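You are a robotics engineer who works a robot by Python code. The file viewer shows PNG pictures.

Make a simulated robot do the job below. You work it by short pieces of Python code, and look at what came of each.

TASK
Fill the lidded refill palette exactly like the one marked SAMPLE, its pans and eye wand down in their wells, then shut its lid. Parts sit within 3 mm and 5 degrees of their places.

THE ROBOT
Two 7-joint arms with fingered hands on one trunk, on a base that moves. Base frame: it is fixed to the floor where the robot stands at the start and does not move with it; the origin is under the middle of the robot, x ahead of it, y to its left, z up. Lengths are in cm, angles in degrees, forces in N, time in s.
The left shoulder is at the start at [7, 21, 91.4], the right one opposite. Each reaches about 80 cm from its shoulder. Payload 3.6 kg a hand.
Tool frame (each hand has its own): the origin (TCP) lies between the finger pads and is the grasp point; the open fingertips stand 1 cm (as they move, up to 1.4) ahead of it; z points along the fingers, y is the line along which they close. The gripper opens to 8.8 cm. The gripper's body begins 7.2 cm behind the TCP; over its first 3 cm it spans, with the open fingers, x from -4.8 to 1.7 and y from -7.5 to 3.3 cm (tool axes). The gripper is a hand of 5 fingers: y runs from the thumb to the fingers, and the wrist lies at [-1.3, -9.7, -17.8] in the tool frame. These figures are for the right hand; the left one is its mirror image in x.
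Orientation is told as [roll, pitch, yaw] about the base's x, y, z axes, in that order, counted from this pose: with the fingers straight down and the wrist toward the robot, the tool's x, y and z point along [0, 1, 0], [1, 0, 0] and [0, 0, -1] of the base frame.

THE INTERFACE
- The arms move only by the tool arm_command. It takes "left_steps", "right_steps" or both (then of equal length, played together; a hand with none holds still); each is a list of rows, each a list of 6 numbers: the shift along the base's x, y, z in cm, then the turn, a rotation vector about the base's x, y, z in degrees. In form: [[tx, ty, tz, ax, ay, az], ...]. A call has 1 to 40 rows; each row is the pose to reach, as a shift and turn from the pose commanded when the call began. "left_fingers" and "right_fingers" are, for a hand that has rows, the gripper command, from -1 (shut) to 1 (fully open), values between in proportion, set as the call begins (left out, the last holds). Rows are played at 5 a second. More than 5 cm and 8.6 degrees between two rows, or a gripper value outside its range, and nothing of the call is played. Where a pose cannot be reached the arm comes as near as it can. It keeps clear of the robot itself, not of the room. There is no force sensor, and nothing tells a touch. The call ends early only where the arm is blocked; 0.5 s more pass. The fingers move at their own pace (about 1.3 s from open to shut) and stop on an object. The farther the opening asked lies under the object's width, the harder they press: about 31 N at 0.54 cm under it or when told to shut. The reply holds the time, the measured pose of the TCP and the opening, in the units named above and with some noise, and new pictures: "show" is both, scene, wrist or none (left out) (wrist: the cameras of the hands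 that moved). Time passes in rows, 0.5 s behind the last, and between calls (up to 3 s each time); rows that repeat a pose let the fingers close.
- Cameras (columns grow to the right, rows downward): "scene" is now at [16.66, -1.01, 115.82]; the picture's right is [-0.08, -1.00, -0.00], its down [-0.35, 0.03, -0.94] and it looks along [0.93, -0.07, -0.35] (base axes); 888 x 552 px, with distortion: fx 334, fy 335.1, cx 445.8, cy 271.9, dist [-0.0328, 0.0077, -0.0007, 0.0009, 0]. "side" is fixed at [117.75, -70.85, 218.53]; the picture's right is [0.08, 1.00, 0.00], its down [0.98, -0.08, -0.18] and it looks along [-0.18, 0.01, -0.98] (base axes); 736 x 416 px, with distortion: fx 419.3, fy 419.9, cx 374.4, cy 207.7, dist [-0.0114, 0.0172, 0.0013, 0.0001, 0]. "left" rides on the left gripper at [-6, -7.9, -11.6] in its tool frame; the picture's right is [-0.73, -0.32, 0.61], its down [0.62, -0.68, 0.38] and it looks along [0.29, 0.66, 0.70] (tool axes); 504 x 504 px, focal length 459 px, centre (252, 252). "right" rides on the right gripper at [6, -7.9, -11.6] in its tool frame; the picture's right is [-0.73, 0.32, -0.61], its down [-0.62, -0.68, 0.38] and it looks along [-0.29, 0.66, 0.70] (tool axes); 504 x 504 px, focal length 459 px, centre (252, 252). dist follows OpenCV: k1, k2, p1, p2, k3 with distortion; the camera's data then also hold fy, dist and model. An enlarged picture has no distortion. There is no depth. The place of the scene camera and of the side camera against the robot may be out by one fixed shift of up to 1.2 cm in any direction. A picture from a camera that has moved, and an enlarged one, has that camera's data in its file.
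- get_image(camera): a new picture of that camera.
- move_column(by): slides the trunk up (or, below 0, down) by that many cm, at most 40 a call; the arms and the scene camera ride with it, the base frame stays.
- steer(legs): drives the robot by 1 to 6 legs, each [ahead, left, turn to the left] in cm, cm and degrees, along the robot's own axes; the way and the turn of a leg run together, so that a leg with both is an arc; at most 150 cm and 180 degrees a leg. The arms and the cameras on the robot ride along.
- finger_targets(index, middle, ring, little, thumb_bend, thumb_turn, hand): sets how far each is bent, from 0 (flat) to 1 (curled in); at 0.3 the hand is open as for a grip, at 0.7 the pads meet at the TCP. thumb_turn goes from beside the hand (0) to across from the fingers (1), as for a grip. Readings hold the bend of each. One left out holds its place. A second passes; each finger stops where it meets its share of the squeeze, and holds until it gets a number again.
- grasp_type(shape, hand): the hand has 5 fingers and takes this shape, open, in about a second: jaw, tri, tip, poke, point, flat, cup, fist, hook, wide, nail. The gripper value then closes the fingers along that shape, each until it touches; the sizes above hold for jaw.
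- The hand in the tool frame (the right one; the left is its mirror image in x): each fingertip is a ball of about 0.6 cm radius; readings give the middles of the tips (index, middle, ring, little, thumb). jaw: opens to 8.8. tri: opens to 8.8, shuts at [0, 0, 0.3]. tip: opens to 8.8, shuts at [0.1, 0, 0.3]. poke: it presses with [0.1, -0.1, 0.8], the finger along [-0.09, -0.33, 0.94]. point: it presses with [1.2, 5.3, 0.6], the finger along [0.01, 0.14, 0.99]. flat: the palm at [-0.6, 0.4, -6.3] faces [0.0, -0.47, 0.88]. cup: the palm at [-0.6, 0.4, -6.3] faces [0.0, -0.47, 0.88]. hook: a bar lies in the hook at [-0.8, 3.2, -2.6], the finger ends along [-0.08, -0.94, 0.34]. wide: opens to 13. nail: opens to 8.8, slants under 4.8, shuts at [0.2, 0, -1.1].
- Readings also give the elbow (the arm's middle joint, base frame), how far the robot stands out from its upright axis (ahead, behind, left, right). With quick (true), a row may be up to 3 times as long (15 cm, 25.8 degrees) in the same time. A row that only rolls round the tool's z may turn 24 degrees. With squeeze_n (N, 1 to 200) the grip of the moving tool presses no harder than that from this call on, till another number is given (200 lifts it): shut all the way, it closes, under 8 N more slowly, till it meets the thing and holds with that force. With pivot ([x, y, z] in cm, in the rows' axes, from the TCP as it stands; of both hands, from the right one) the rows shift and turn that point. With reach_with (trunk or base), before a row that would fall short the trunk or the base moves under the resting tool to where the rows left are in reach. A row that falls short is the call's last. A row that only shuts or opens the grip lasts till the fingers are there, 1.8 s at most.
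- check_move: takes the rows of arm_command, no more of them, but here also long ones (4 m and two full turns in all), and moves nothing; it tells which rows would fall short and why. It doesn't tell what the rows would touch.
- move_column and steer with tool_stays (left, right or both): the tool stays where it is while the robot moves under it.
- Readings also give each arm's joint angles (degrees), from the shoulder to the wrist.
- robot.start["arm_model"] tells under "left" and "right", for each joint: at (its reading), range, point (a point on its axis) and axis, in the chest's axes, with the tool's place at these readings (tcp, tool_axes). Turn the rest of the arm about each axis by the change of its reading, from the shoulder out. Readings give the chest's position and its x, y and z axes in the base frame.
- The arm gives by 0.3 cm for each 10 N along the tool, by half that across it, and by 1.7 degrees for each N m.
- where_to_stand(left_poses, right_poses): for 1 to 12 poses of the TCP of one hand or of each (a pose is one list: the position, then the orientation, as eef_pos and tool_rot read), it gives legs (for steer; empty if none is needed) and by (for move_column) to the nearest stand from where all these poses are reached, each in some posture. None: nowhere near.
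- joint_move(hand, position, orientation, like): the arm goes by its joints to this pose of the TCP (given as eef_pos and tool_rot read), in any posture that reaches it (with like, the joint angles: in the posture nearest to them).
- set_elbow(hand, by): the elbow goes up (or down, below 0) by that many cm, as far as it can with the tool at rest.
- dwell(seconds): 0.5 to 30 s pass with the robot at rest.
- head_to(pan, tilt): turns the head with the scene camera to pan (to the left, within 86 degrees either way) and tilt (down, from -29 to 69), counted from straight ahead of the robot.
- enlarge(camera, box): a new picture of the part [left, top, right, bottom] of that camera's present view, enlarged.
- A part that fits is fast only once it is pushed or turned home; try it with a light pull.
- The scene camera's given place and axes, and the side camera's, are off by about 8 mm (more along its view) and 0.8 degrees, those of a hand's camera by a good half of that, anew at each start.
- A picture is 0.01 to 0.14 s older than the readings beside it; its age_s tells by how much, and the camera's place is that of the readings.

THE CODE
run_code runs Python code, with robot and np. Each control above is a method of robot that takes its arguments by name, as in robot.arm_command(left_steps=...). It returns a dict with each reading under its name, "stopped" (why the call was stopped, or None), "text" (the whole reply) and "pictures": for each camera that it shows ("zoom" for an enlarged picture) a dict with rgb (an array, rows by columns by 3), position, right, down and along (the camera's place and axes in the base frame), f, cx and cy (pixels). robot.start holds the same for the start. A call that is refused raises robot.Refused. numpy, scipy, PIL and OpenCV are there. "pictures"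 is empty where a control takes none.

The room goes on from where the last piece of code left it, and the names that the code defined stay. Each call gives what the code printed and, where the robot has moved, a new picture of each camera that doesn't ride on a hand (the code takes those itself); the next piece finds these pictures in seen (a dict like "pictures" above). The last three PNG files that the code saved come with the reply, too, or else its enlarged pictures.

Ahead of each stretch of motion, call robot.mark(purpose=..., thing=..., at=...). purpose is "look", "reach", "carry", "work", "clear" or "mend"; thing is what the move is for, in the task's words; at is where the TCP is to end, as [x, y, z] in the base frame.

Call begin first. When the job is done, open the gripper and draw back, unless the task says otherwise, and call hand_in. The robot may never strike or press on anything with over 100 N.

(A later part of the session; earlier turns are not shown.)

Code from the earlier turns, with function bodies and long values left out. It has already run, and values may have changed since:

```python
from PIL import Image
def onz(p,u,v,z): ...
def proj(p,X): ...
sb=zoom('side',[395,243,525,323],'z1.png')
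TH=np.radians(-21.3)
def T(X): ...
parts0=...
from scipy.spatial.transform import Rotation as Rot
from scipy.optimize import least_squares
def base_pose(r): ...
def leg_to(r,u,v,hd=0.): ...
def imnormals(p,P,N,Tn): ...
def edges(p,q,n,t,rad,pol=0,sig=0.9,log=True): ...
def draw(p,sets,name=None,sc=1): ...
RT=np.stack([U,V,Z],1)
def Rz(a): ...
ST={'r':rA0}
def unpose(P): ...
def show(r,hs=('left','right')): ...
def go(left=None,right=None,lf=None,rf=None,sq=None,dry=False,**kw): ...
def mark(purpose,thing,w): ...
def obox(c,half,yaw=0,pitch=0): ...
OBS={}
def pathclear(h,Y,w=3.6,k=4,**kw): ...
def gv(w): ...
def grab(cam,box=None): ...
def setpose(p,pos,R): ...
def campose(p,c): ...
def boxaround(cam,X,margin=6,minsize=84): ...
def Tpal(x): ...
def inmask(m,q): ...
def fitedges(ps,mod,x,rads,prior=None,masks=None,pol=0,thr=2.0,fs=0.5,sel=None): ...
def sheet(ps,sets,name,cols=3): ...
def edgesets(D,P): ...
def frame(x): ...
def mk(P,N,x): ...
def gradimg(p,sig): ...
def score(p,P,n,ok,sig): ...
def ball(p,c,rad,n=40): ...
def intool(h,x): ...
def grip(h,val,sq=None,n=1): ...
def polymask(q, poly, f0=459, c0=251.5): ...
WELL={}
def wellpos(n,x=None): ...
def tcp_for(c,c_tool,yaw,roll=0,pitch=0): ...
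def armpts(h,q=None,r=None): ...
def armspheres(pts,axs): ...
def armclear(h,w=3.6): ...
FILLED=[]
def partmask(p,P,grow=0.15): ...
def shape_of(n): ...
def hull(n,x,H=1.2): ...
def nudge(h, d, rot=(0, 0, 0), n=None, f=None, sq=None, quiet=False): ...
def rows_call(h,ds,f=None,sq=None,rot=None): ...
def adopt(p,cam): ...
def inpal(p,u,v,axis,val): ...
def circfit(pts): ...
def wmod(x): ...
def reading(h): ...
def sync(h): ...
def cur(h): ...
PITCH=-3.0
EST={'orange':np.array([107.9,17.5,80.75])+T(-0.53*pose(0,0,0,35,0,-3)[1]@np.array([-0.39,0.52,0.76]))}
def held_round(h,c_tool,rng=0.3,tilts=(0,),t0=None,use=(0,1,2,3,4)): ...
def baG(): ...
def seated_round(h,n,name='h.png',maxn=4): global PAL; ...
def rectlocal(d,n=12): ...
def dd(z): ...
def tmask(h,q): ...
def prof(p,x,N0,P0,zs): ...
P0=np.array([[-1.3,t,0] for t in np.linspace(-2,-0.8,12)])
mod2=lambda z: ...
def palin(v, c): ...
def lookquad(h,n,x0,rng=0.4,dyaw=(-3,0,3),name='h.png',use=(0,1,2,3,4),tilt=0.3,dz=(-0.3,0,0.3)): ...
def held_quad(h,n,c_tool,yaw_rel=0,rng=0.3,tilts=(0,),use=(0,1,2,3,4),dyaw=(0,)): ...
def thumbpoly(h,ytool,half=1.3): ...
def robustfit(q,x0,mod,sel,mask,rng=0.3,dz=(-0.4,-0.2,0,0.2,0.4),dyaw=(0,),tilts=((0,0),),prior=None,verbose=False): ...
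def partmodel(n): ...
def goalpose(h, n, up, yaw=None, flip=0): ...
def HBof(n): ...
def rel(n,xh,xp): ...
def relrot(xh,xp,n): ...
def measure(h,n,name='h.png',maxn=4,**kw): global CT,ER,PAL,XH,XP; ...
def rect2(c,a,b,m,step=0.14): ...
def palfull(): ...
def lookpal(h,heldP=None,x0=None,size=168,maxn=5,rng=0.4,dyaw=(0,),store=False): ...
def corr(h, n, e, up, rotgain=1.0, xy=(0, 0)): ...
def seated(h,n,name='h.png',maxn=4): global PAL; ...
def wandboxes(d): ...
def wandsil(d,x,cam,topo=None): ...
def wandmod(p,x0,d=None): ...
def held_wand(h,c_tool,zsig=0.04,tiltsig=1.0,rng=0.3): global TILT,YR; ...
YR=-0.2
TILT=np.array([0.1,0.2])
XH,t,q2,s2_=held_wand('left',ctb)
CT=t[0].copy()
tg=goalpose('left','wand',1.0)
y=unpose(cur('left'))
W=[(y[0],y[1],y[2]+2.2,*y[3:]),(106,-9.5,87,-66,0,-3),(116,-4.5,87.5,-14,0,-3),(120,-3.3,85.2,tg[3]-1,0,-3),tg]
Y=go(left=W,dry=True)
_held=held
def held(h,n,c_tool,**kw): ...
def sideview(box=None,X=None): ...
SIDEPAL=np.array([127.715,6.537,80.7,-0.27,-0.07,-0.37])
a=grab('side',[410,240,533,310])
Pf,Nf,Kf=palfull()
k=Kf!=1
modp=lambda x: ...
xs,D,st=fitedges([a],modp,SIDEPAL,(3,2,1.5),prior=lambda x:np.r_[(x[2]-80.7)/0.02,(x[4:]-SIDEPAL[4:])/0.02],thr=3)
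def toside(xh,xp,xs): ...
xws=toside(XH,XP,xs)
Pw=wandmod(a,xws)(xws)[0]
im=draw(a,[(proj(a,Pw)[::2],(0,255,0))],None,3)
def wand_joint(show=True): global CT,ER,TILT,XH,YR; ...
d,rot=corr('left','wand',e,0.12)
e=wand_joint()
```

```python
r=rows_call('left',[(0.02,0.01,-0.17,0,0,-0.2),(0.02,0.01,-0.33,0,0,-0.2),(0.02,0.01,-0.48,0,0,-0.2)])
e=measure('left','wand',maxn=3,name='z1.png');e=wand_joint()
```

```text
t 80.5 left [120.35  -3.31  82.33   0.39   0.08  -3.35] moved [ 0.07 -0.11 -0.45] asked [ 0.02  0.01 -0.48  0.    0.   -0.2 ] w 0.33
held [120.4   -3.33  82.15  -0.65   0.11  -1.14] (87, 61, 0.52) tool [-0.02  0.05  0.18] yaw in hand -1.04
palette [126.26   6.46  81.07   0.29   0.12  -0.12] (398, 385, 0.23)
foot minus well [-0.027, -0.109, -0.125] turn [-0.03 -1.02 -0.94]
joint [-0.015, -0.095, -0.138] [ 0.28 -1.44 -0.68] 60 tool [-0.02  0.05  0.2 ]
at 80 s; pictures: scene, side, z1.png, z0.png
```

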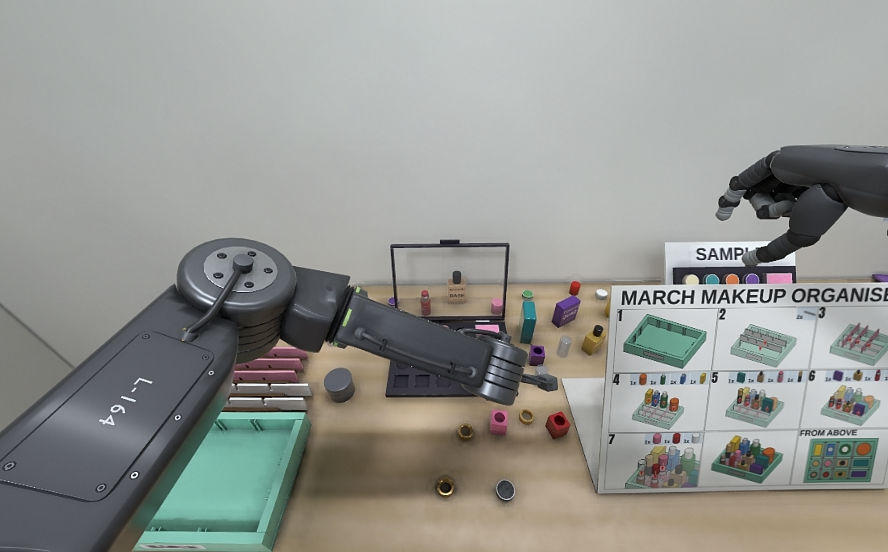

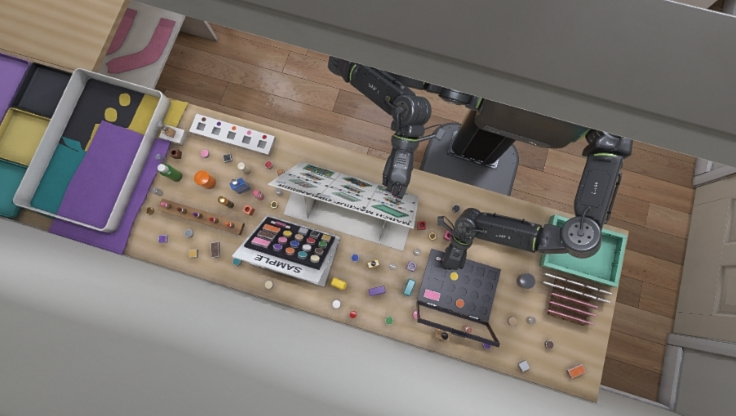

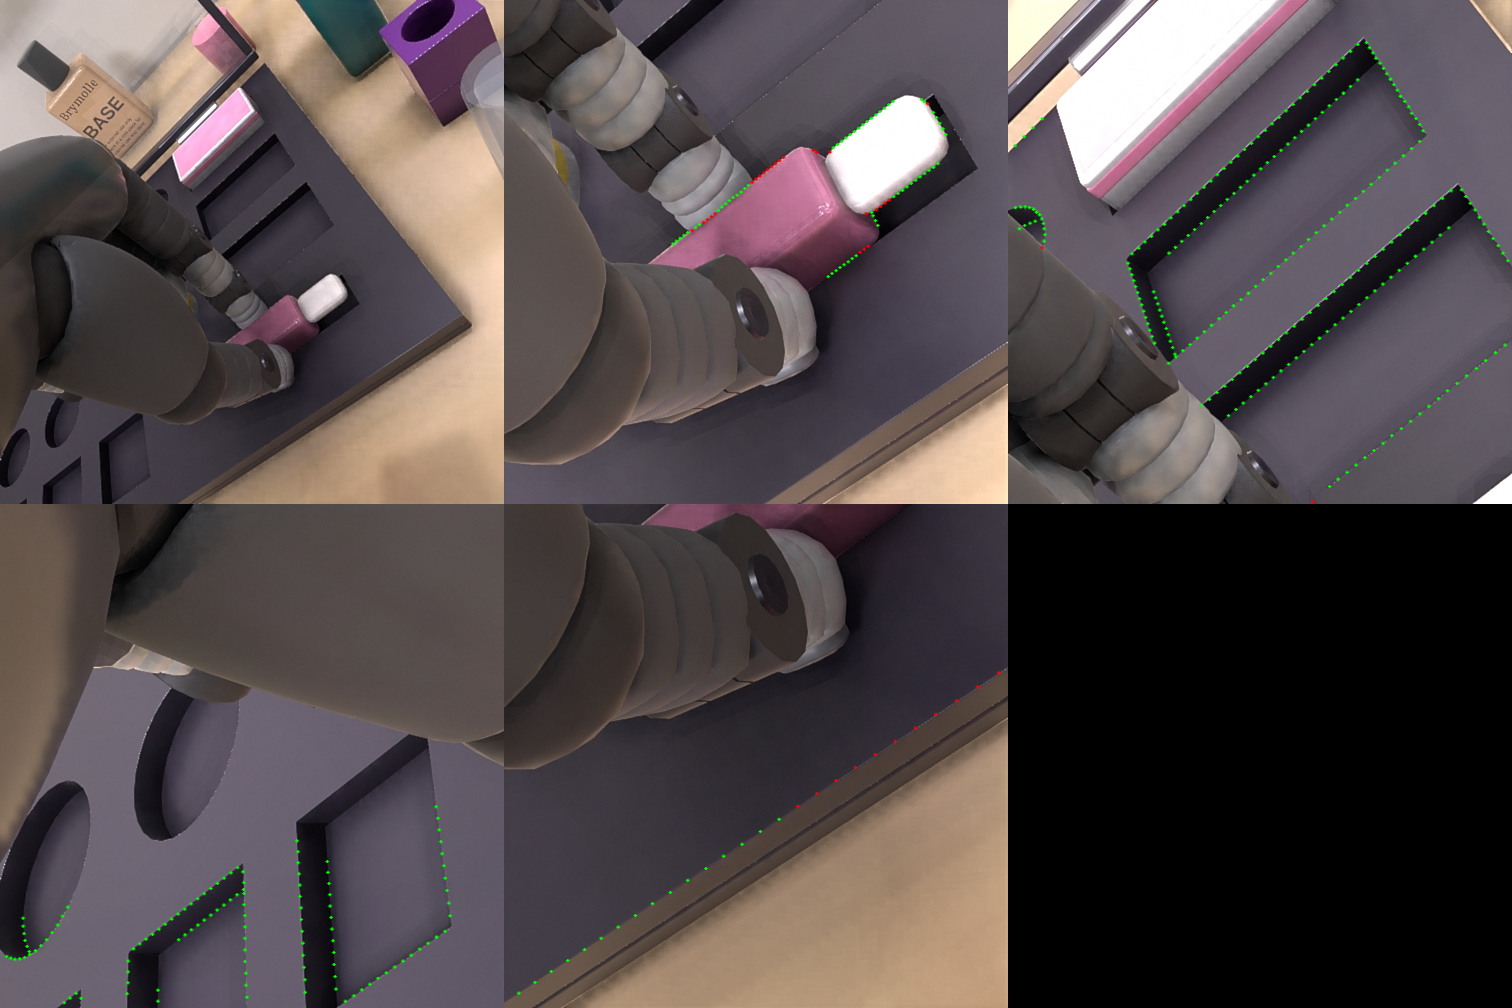

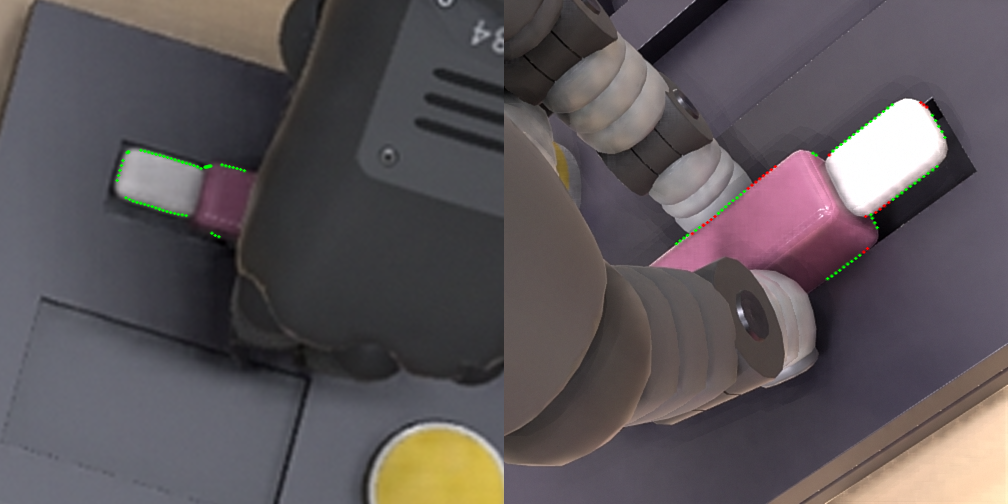

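```python
r=rows_call('left',[(0.0,0.1,-0.03)])
e=measure('left','wand',maxn=3,name='z1.png');e=wand_joint()
if abs(e[1])<0.09 and e[2]<-0.08:
    mark('clear','eye wand',wellpos('wand')+[0,0,1.3])
    r=grip('left',gv(2.3));sheet([grab('left'),grab('left',[220,240,390,410])],[[],[]],'z1.png')
```

```text
t 80.9 left [120.35  -3.28  82.32   0.37   0.03  -3.27] moved [ 0.01  0.03 -0.01] asked [ 0.    0.1  -0.03] w 0.33
held [120.43  -3.3   82.14  -0.7    0.3   -1.76] (83, 60, 0.45) tool [-0.02  0.06  0.19] yaw in hand -1.07
palette [126.28   6.49  81.07   0.31   0.14  -0.09] (398, 383, 0.21)
foot minus well [-0.014, -0.101, -0.14] turn [ 0.12 -1.68 -1.  ]
joint [-0.016, -0.095, -0.139] [ 0.31 -1.91 -0.8 ] 59 tool [-0.02  0.06  0.19]
at 81 s; pictures: scene, side, z1.png, z0.png
```

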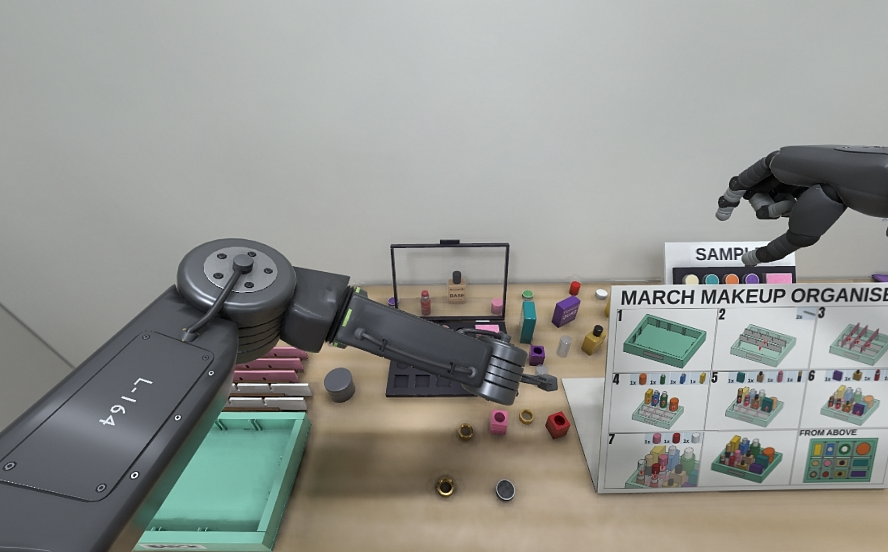

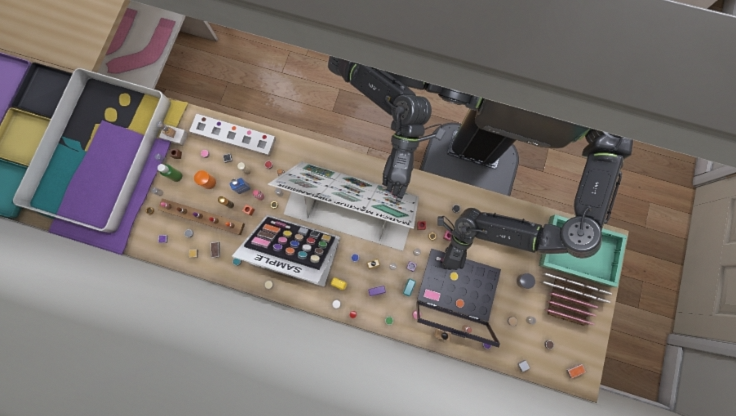

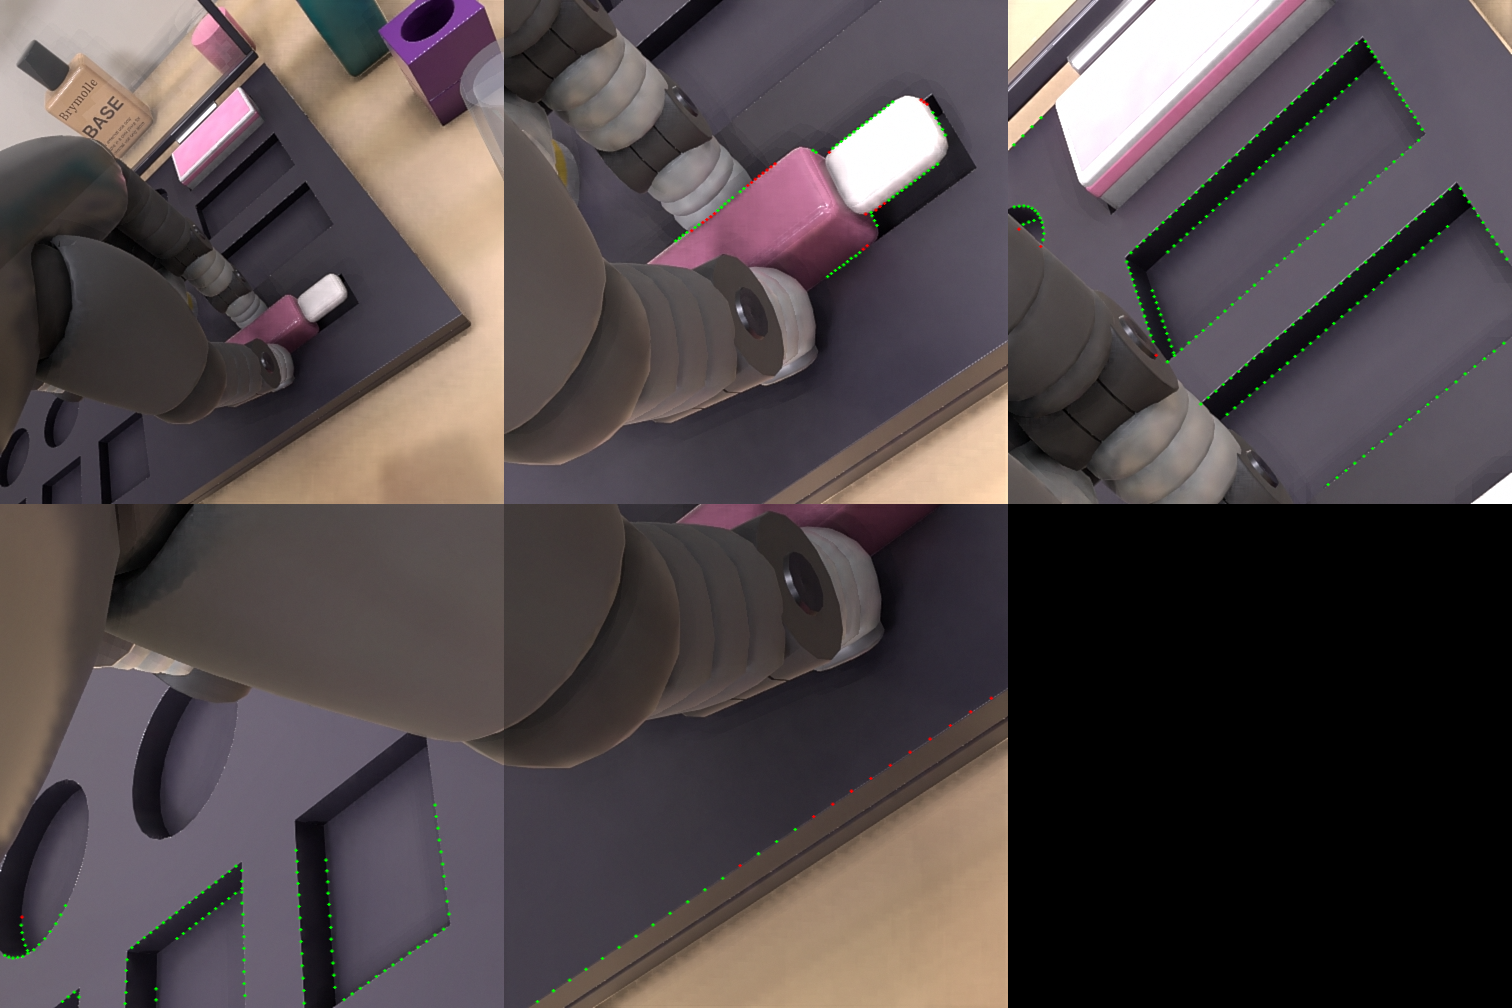

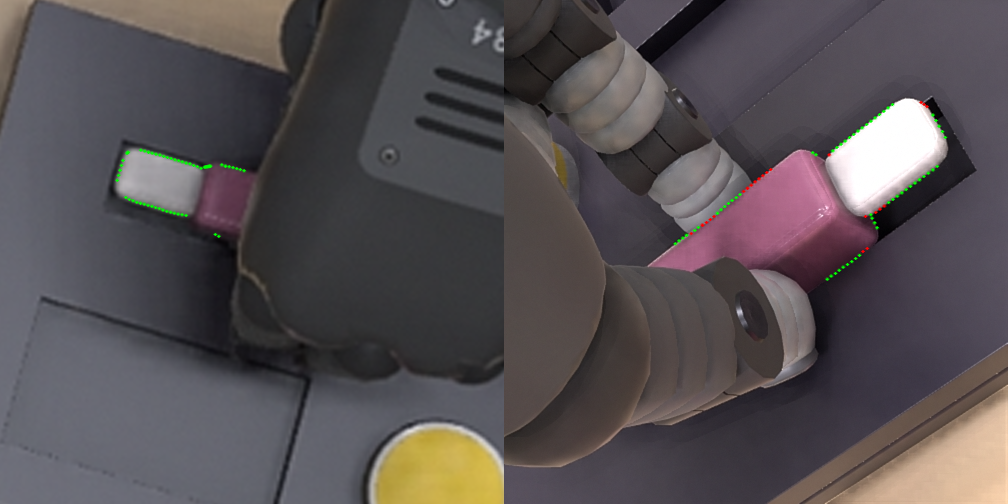

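```python
mark('clear','eye wand',wellpos('wand')+[0,0,1.3])
r=grip('left',gv(2.3))
YR=0;TILT=np.zeros(2);CT=CT+[0,0,0.33];XH,t,q2,s2_=held_wand('left',CT,zsig=0.3,tiltsig=3);e=wand_joint()
sheet([grab('left'),grab('left',[220,240,390,410])],[[],[]],'z1.png')
```

```text
t 82.8 w 2.76 tips [-0.04, 1.74, 0.29] [-0.02, -2.0, 0.34] [120.39  -3.28  82.33   0.37   0.03  -3.15]
held [120.43  -3.39  81.88  -1.49  -0.44  -1.03] (83, 65, 0.47) tool [-0.11  0.01  0.46] yaw in hand -1.86
joint [-0.045, -0.217, -0.383] [-0.82 -1.16 -1.91] 7 tool [-0.12 -0.01  0.44]
at 83 s; pictures: scene, side, z0.png, z1.png
```

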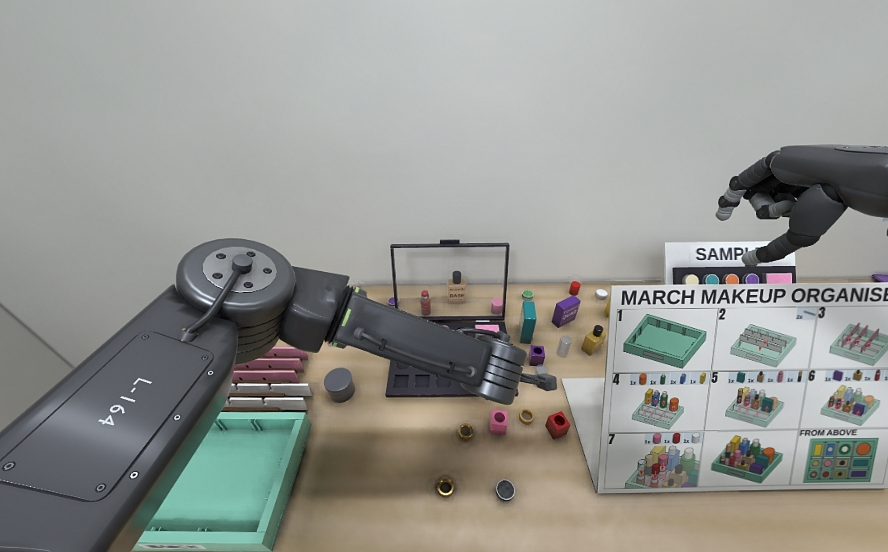

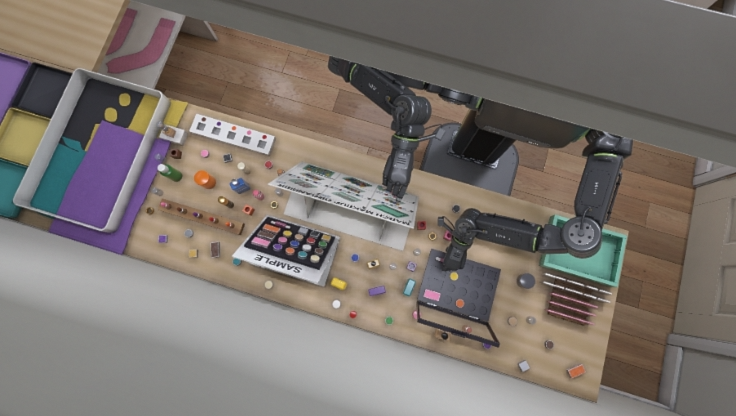

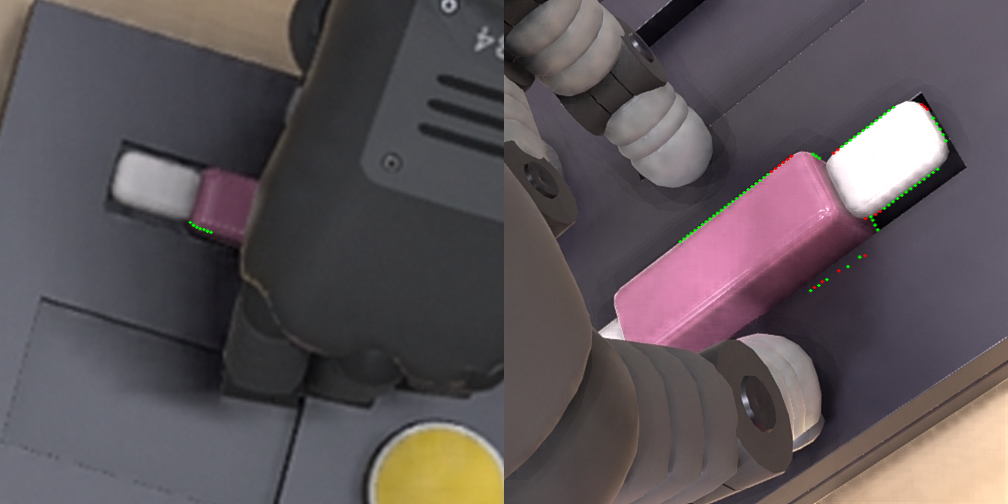

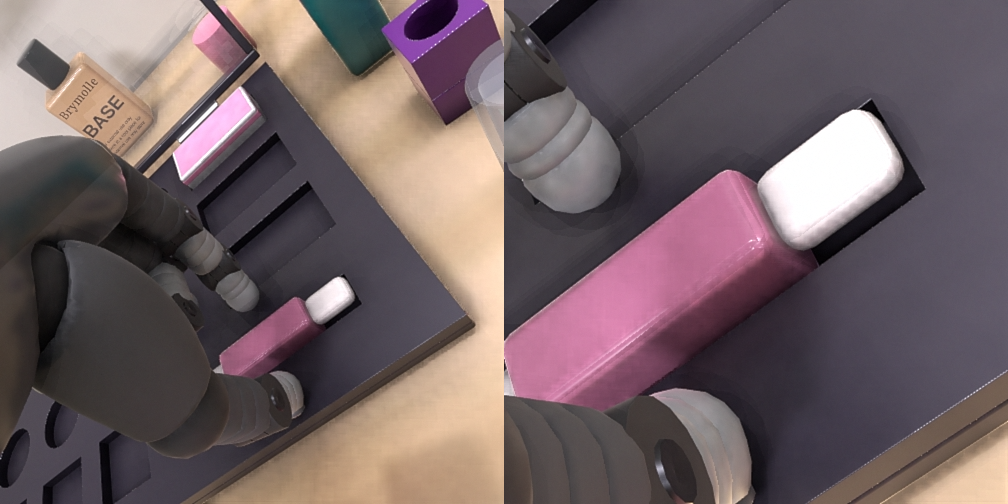

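```python
FILLED.append('wand')
y=unpose(cur('left'))
W=[(y[0],y[1],y[2]+2.2,*y[3:]),(120.5,3,89,5,0,-3),(123,24,94,20,0,-3),(127,37,93,30,0,-3)]
Y=go(left=W,dry=True);pathclear('left',Y['left'],3)
mark('reach','orange oblong pan',(141.5,44.5,81.5))
r=go(left=W,lf=gv(3.9),v0=0.7,v1=1.2)
a=grab('scene',[378,310,526,402]);Image.fromarray(a['rgb']).save('z0.png')
def drive(u,v,hd=0.):
    leg=leg_to(ST['r'],u,v,hd);r=robot.steer(legs=[leg]);ST['r']=r;x,y,h=base_pose(r);print('leg',leg,'base',T([x,y,0]),round(h-np.degrees(TH),2),'t',r['time_s'],r['stopped']);return r
r=drive(78,5);show(r);armclear('left');armclear('right')
p=grab('left');Image.fromarray(p['rgb']).save('h.png')
```

```text
15 rows; every row is in reach
left clearance [(2.01, 'palette', 'index', 0), (3.68, 'pinkcube', 'thumb', 0), (3.81, 'table', 'index', 0), (5.75, 'card', 'cam', 0)]
left [127.05  37.17  92.89  29.45  -0.37  -3.48] w 4.04 elbow [ 94.5   49.64 119.11] q [113.6, 58.4, -126.6, 105.2, 54.8, -64.1, 89.1]
t 86.8 chest [ 69.73   3.96 113.25] stopped None
leg [8.52, 1.1, 0.83] base [77.82  5.07  0.  ] 0.08 t 88.7 None
left [134.95  38.96  92.95  30.4   -0.3   -3.44] w 4.04 elbow [101.96  50.92 119.14] q [113.7, 58.3, -126.5, 105.3, 54.8, -64.2, 89.2]
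right [119.92 -22.23 118.04   5.56   0.24 -21.93] w 3.73 elbow [ 88.94 -46.39 117.73] q [149.7, 84.0, -107.8, 136.6, 80.5, -74.4, 50.6]
t 88.7 chest [ 78.07   5.07 113.26] stopped None
left arm [(20.6, 'wall', 'fore'), (22.4, 'greydiv', 'fore')] hand [(9.0, 'palette', 'tips'), (9.0, 'table', 'tips'), (9.95, 'pinkdiv', 'tips')]
right arm [(23.2, 'card', 'fore'), (23.5, 'card', 'elbow')] hand [(9.0, 'palette', 'tips'), (9.0, 'table', 'tips'), (9.67, 'card', 'tips')]
at 89 s; pictures: scene, side, z0.png, h.png
```

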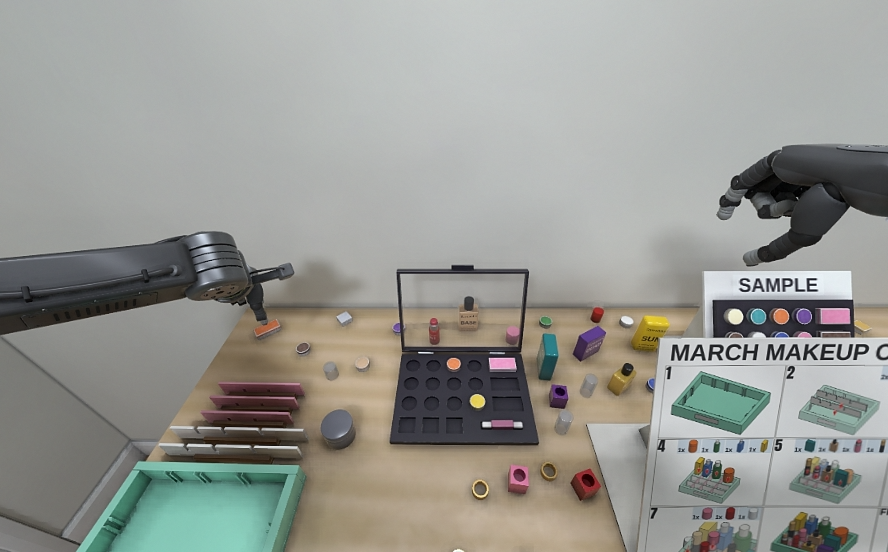

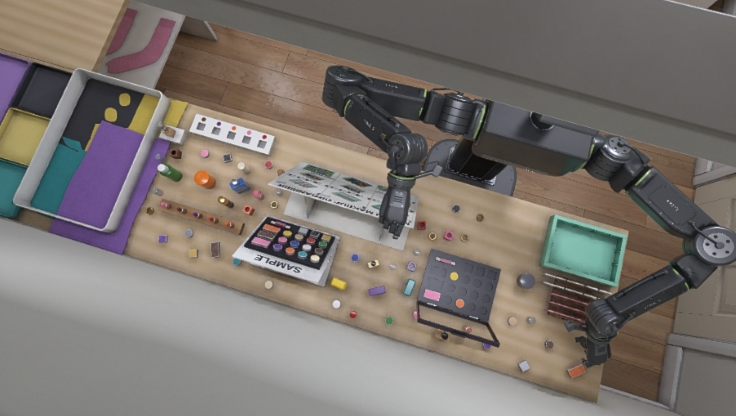

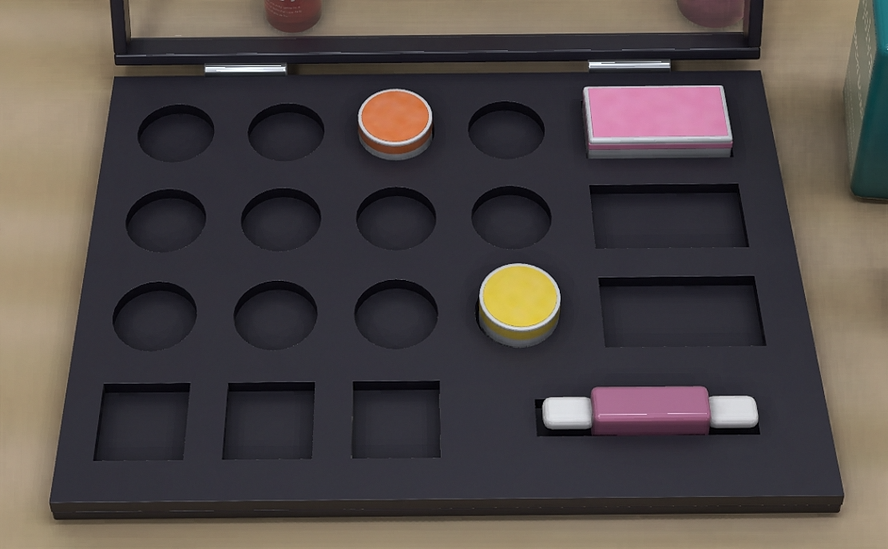

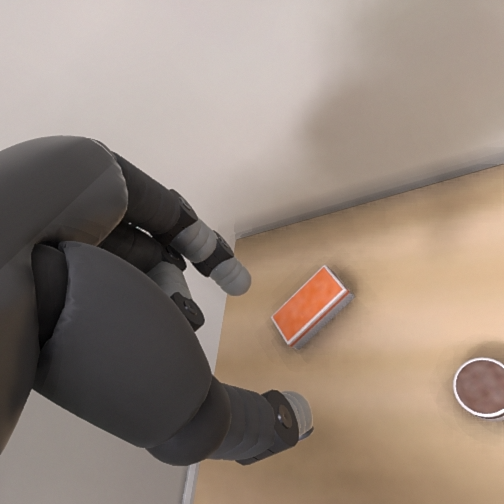

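```python
x,q,s_=lookquad('left','orangerect',[141.5,44.5,81.15,36],rng=0.8,dyaw=(-6,-3,0,3,6));EST['orangerect']=x[:4].copy()
KNOWN={'yellow':[100.46,17.3,81.15],'orange':[107.5,17.48,81.13],'pinkrect':[109.93,7.37,81.19],'wand':[103.98,-11.36,81.15],'orangerect':[x[0],x[1],81.15]}
def sidecal():
    def f(c):
        out=[]
        for n,X in KNOWN.items():
            p,u,v=parts0[n];pp=adopt(p,'side');setpose(pp,*campose(pp,c));out.append(T(onz(pp,u+0.0,v+0.0,81.15))[:2]-np.array(X[:2]))
        pp=adopt(sb,'side');o,R=Tpal(np.array([127.715,6.537,80.8,-0.27,0,0]));qq=proj(sb,np.array([o+R@WELL[k] for k in('cream','goldsq','pinkrect','wand')]));setpose(pp,*campose(pp,c))
        for k,a in zip(('cream','goldsq','pinkrect','wand'),qq): out.append(T(onz(pp,*a,80.97))[:2]-wellpos(k,np.array([126.23,6.43,80.97,0.25,0,0]))[:2])
        return np.r_[np.concatenate(out)/0.08,c/[.7,.7,1,.7,.7,.7]]
    s=least_squares(f,np.zeros(6));print(s.x,np.round(s.fun[:-6]*0.08,2));return s.x
cs=sidecal()
def sidepos(p,u,v,z=81.15):
    pp=adopt(p,'side');setpose(pp,*campose(pp,cs));return T(onz(pp,u,v,z))
for n,(p,u,v) in parts0.items():
    if n not in KNOWN: EST[n]=sidepos(p,u,v);print(n,EST[n],EST[n]-P0[n])
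pL=grab('left');print('wall foot',T(onz(pL,240,238,79.9)),T(onz(pL,500,165,79.9)))
```

```text
orangerect [141.32  44.9   81.27  38.6    0.17   0.3 ] (225, 210, 0.11)
[ 0.44 -0.28 -1.2   0.5  -0.24 -0.42] [-0.04  0.05  0.02  0.03 -0.15 -0.01  0.27  0.08  0.01 -0.02  0.02 -0.   -0.06  0.03  0.   -0.1  -0.08 -0.07]
Traceback (most recent call last):
  File "code85", line 17, in <module>
    if n not in KNOWN: EST[n]=sidepos(p,u,v);print(n,EST[n],EST[n]-P0[n])
                                                                   ~~^^^
IndexError: only integers, slices (`:`), ellipsis (`...`), numpy.newaxis (`None`) and integer or boolean arrays are valid indices
at 89 s; pictures: h.png
```

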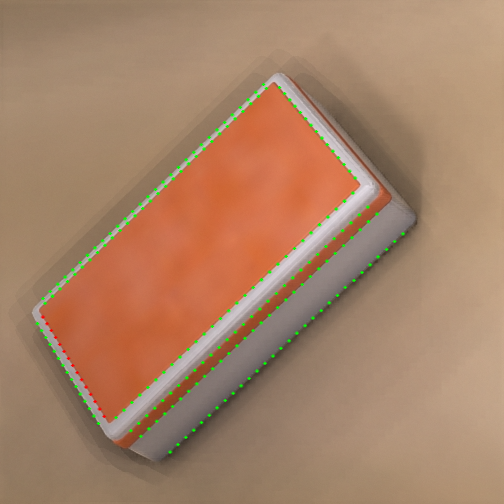

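```python
for n,(p,u,v) in parts0.items():
    if n not in KNOWN: EST[n]=sidepos(p,u,v);print(n,EST[n])
pL=grab('left');print('wall foot',T(onz(pL,240,238,79.9)),T(onz(pL,500,165,79.9)))
x=EST['orangerect'];GT=np.array([0,-0.02,0.3])
tg=tcp_for(np.r_[x[:2],81.17+2.6],GT,x[3],0,PITCH)
W=[(140.3,44.1,87.5,37,0,-3),tg]
Y=go(left=W,dry=True);pathclear('left',Y['left'],4)
r=go(left=W)
x,q,s_=lookquad('left','orangerect',np.r_[x[:2],81.17,x[3]],dyaw=(0,),name=None)
tg=tcp_for(x,GT,x[3],0,PITCH)
r=go(left=[tg],v0=0.9,v1=0.4,acc=0.5)
x,q1,s1_=lookquad('left','orangerect',x,dyaw=(0,),name=None,dz=(-0.1,0,0.1),rng=0.25);print('before',intool('left',x)[0])
sheet([q,q1,grab('left')],[s_,s1_,[]],'h.png')
```

```text
blackround [102.34  -4.55  81.15]
tan [132.49  22.22  81.15]
purple [141.94  16.22  81.15]
brown [136.    35.15  81.15]
silversq [144.65  28.79  81.15]
blue [127.97 -32.1   81.15]
white [143.97 -33.41  81.15]
green [143.9  -15.6   81.15]
cream [144.59 -56.36  81.15]
teal [140.57 -69.03  81.15]
brownrect [139.04 -77.22  81.15]
goldsq [142.31 -83.74  81.15]
purplesq [140.79 -95.31  81.15]
greyround [136.55 -87.66  81.15]
pink [109.09 -92.69  81.15]
blacksq [108.17 -84.58  81.15]
red [106.32 -70.23  81.15]
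wall foot [148.64  52.79  79.9 ] [148.66  33.41  79.9 ]
7 rows; every row is in reach
left clearance [(4.46, 'wall', 'index', 6), (4.57, 'table', 'index', 6), (9.0, 'palette', 'tips', 0), (9.97, 'pinkdiv', 'tips', 0)]
left [141.29  44.96  84.1   38.46  -0.16  -2.97] w 4.04 elbow [106.83  47.75 113.83] q [95.3, 49.3, -121.6, 77.4, 54.4, -53.2, 88.1]
t 90.5 chest [ 78.15   5.04 113.27] stopped None
orangerect [141.26  44.94  81.17  38.66   0.14   0.2 ] (192, 192, 0.16)
left [141.28  44.97  81.34  38.92  -0.03  -3.02] w 4.04 elbow [107.58  47.01 112.69] q [92.5, 47.2, -123.4, 74.7, 53.1, -50.4, 91.4]
t 91.7 chest [ 78.17   4.99 113.33] stopped None
orangerect [141.22  44.91  81.17  38.67   0.37   0.38] (185, 185, 0.13)
before [-0.   -0.1   0.16]
at 92 s; pictures: scene, side, h.png
```

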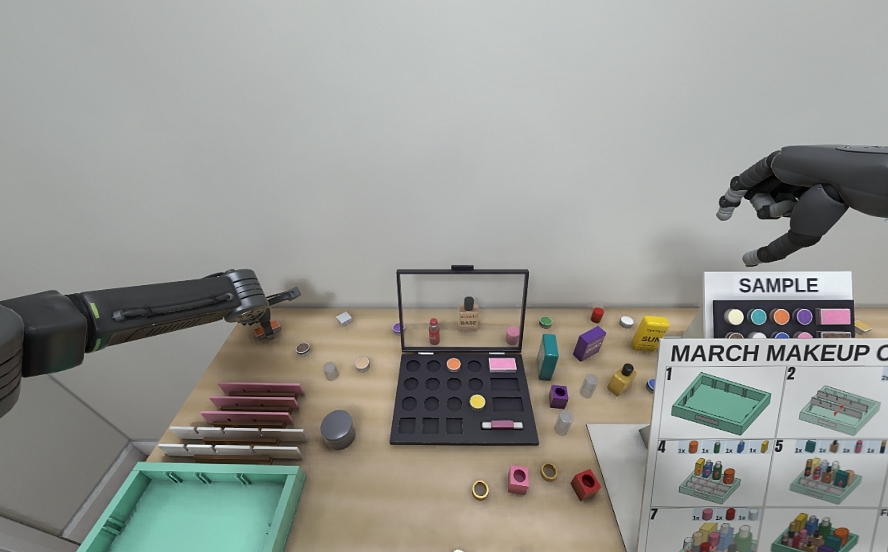

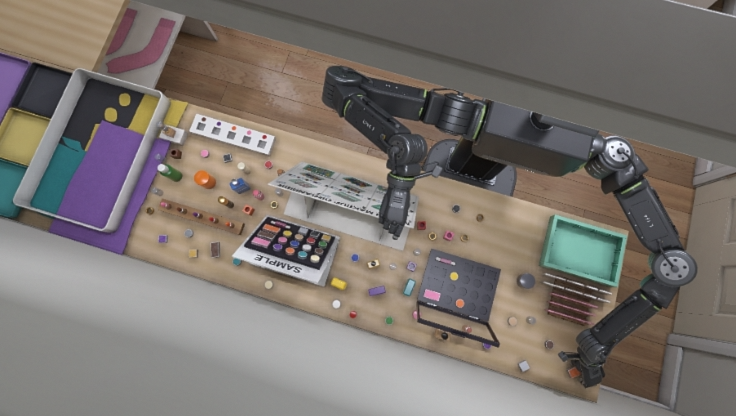

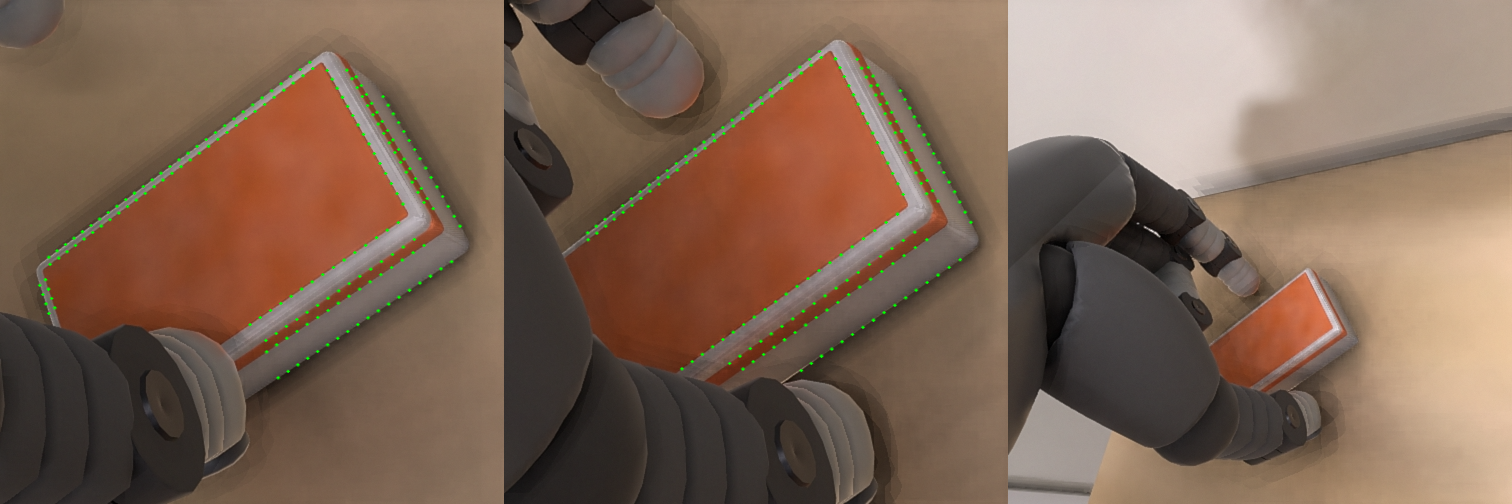

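```python
def pinch(h,n,x,gt=None,sq=4,name='h.png',yr=None):
    global XH,CT,YR,TILT
    gt=GT if gt is None else gt;pos,R=cur(h);ct=intool(h,x)[0];d=T(R@(ct-gt));d=np.where(abs(d)<0.05,0,d)
    if np.any(d): r=rows_call(h,[d]*5,f=-1,sq=sq)
    else: r=grip(h,-1,sq)
    print('tips',r[h+'_fingertips'][0],r[h+'_fingertips'][4])
    YR=x[3]-unpose(cur(h))[3] if shape_of(n)!='round' else 0.;TILT=np.zeros(2)
    if yr is not None: YR=yr
    XH,t,q2,s2_=held(h,n,gt+[0,0,-0.03],dz=(-0.2,-0.1,0,0.1,0.2));CT=t[0].copy();sheet([grab(h),q2],[[],s2_],name)
pinch('left','orangerect',x)
```

```text
t 93.3 left [141.33  44.89  81.46  38.88  -0.1   -3.02] moved [ 0.04 -0.08  0.12] asked [-0.06 -0.06  0.13] w 2.12
tips [0.05, 1.73, 0.35] [0.01, -1.76, 0.29]
held [141.37  44.95  81.24  38.59   0.2    0.87] (148, 147, 0.11) tool [0.02 0.07 0.23] yaw in hand -0.29
at 93 s; pictures: scene, side, h.png
```

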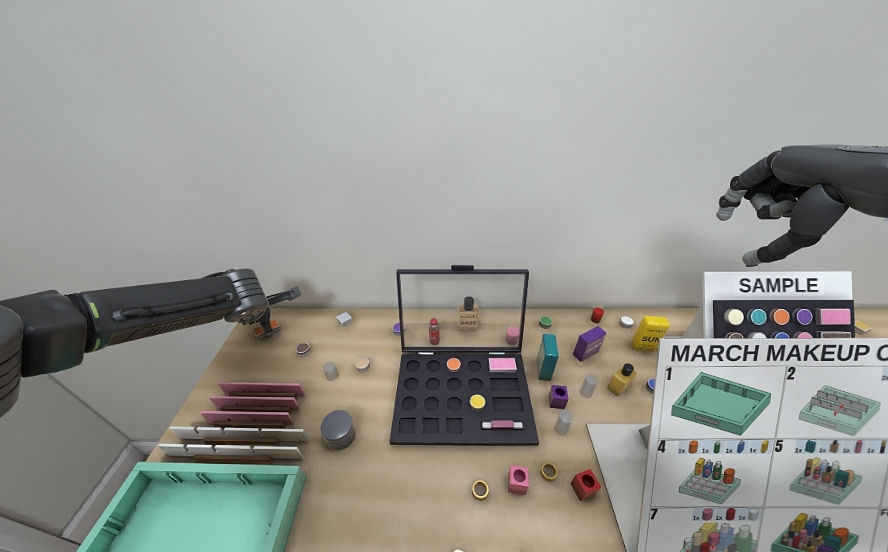

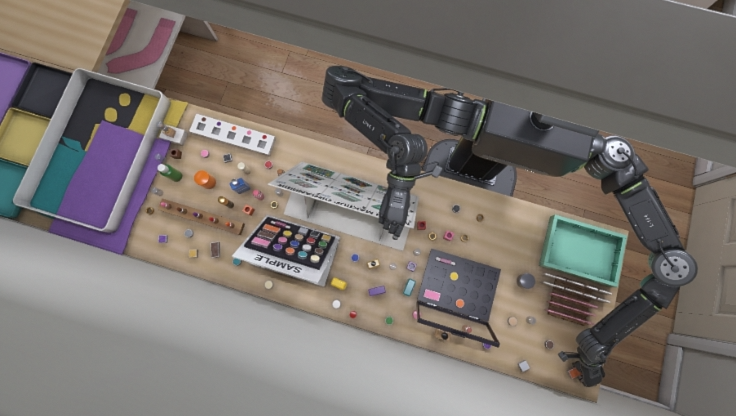

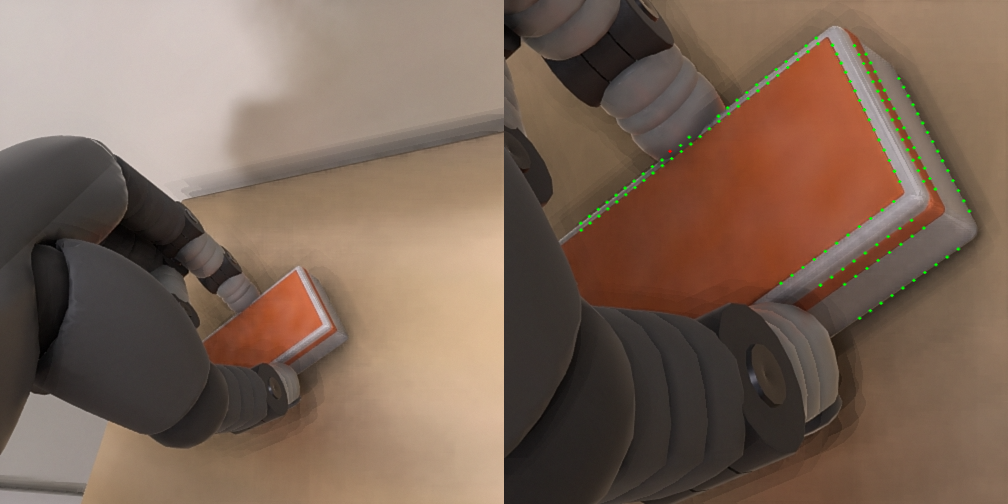

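```python
PAL=np.array([126.24,6.45,81.02,0.25,0,0]);OBS['wall']=obox([158.7,-50,100],[10,200,100])
tg=goalpose('left','orangerect',1.0);print(np.array(tg))
y=unpose(cur('left'))
W=[(y[0],y[1],y[2]+2,*y[3:]),(135,38,89.5,30,0,-3),(125,20,90,16,0,-3),(124,0,87.5,3,0,-3),(tg[0],tg[1],tg[2]+1.2,*tg[3:]),tg]
Y=go(left=W,dry=True);pathclear('left',Y['left'],2.4)
mark('carry','orange oblong pan',wellpos('orangerect'))
r=go(left=W,v0=0.7);armclear('left',2.4);TILT=np.zeros(2)
e=measure('left','orangerect',dz=(-0.2,-0.1,0,0.1,0.2))
```

```text
[124.26  -4.73  83.54   0.56  -0.31  -3.89]
19 rows; every row is in reach
left clearance [(2.24, 'palette', 'index', 18), (2.9, 'table', 'index', 0), (4.58, 'wall', 'palm', 0), (4.76, 'card', 'cam', 17)]
left [124.19  -4.74  83.69   0.65  -0.07  -3.93] w 2.1 elbow [115.47  22.71 113.59] q [92.4, -1.2, -115.8, 100.6, 46.5, -78.3, 116.3]
t 98.5 chest [ 78.19   4.92 113.48] stopped None
left arm [(10.6, 'card', 'fore'), (13.7, 'pinkcube', 'fore')] hand [(2.39, 'palette', 'index'), (4.19, 'table', 'index'), (4.74, 'card', 'cam')]
held [124.26  -4.74  83.46   0.2   -0.07  -1.08] (147, 146, 0.19) tool [-0.    0.06  0.23] yaw in hand -0.45
palette [126.2    6.33  81.11   0.2    0.1   -0.1 ] (272, 271, 0.21)
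foot minus well [0.004, 0.085, 1.077] turn [-0.17 -0.97 -0.  ]
at 98 s; pictures: scene, side, h.png
```

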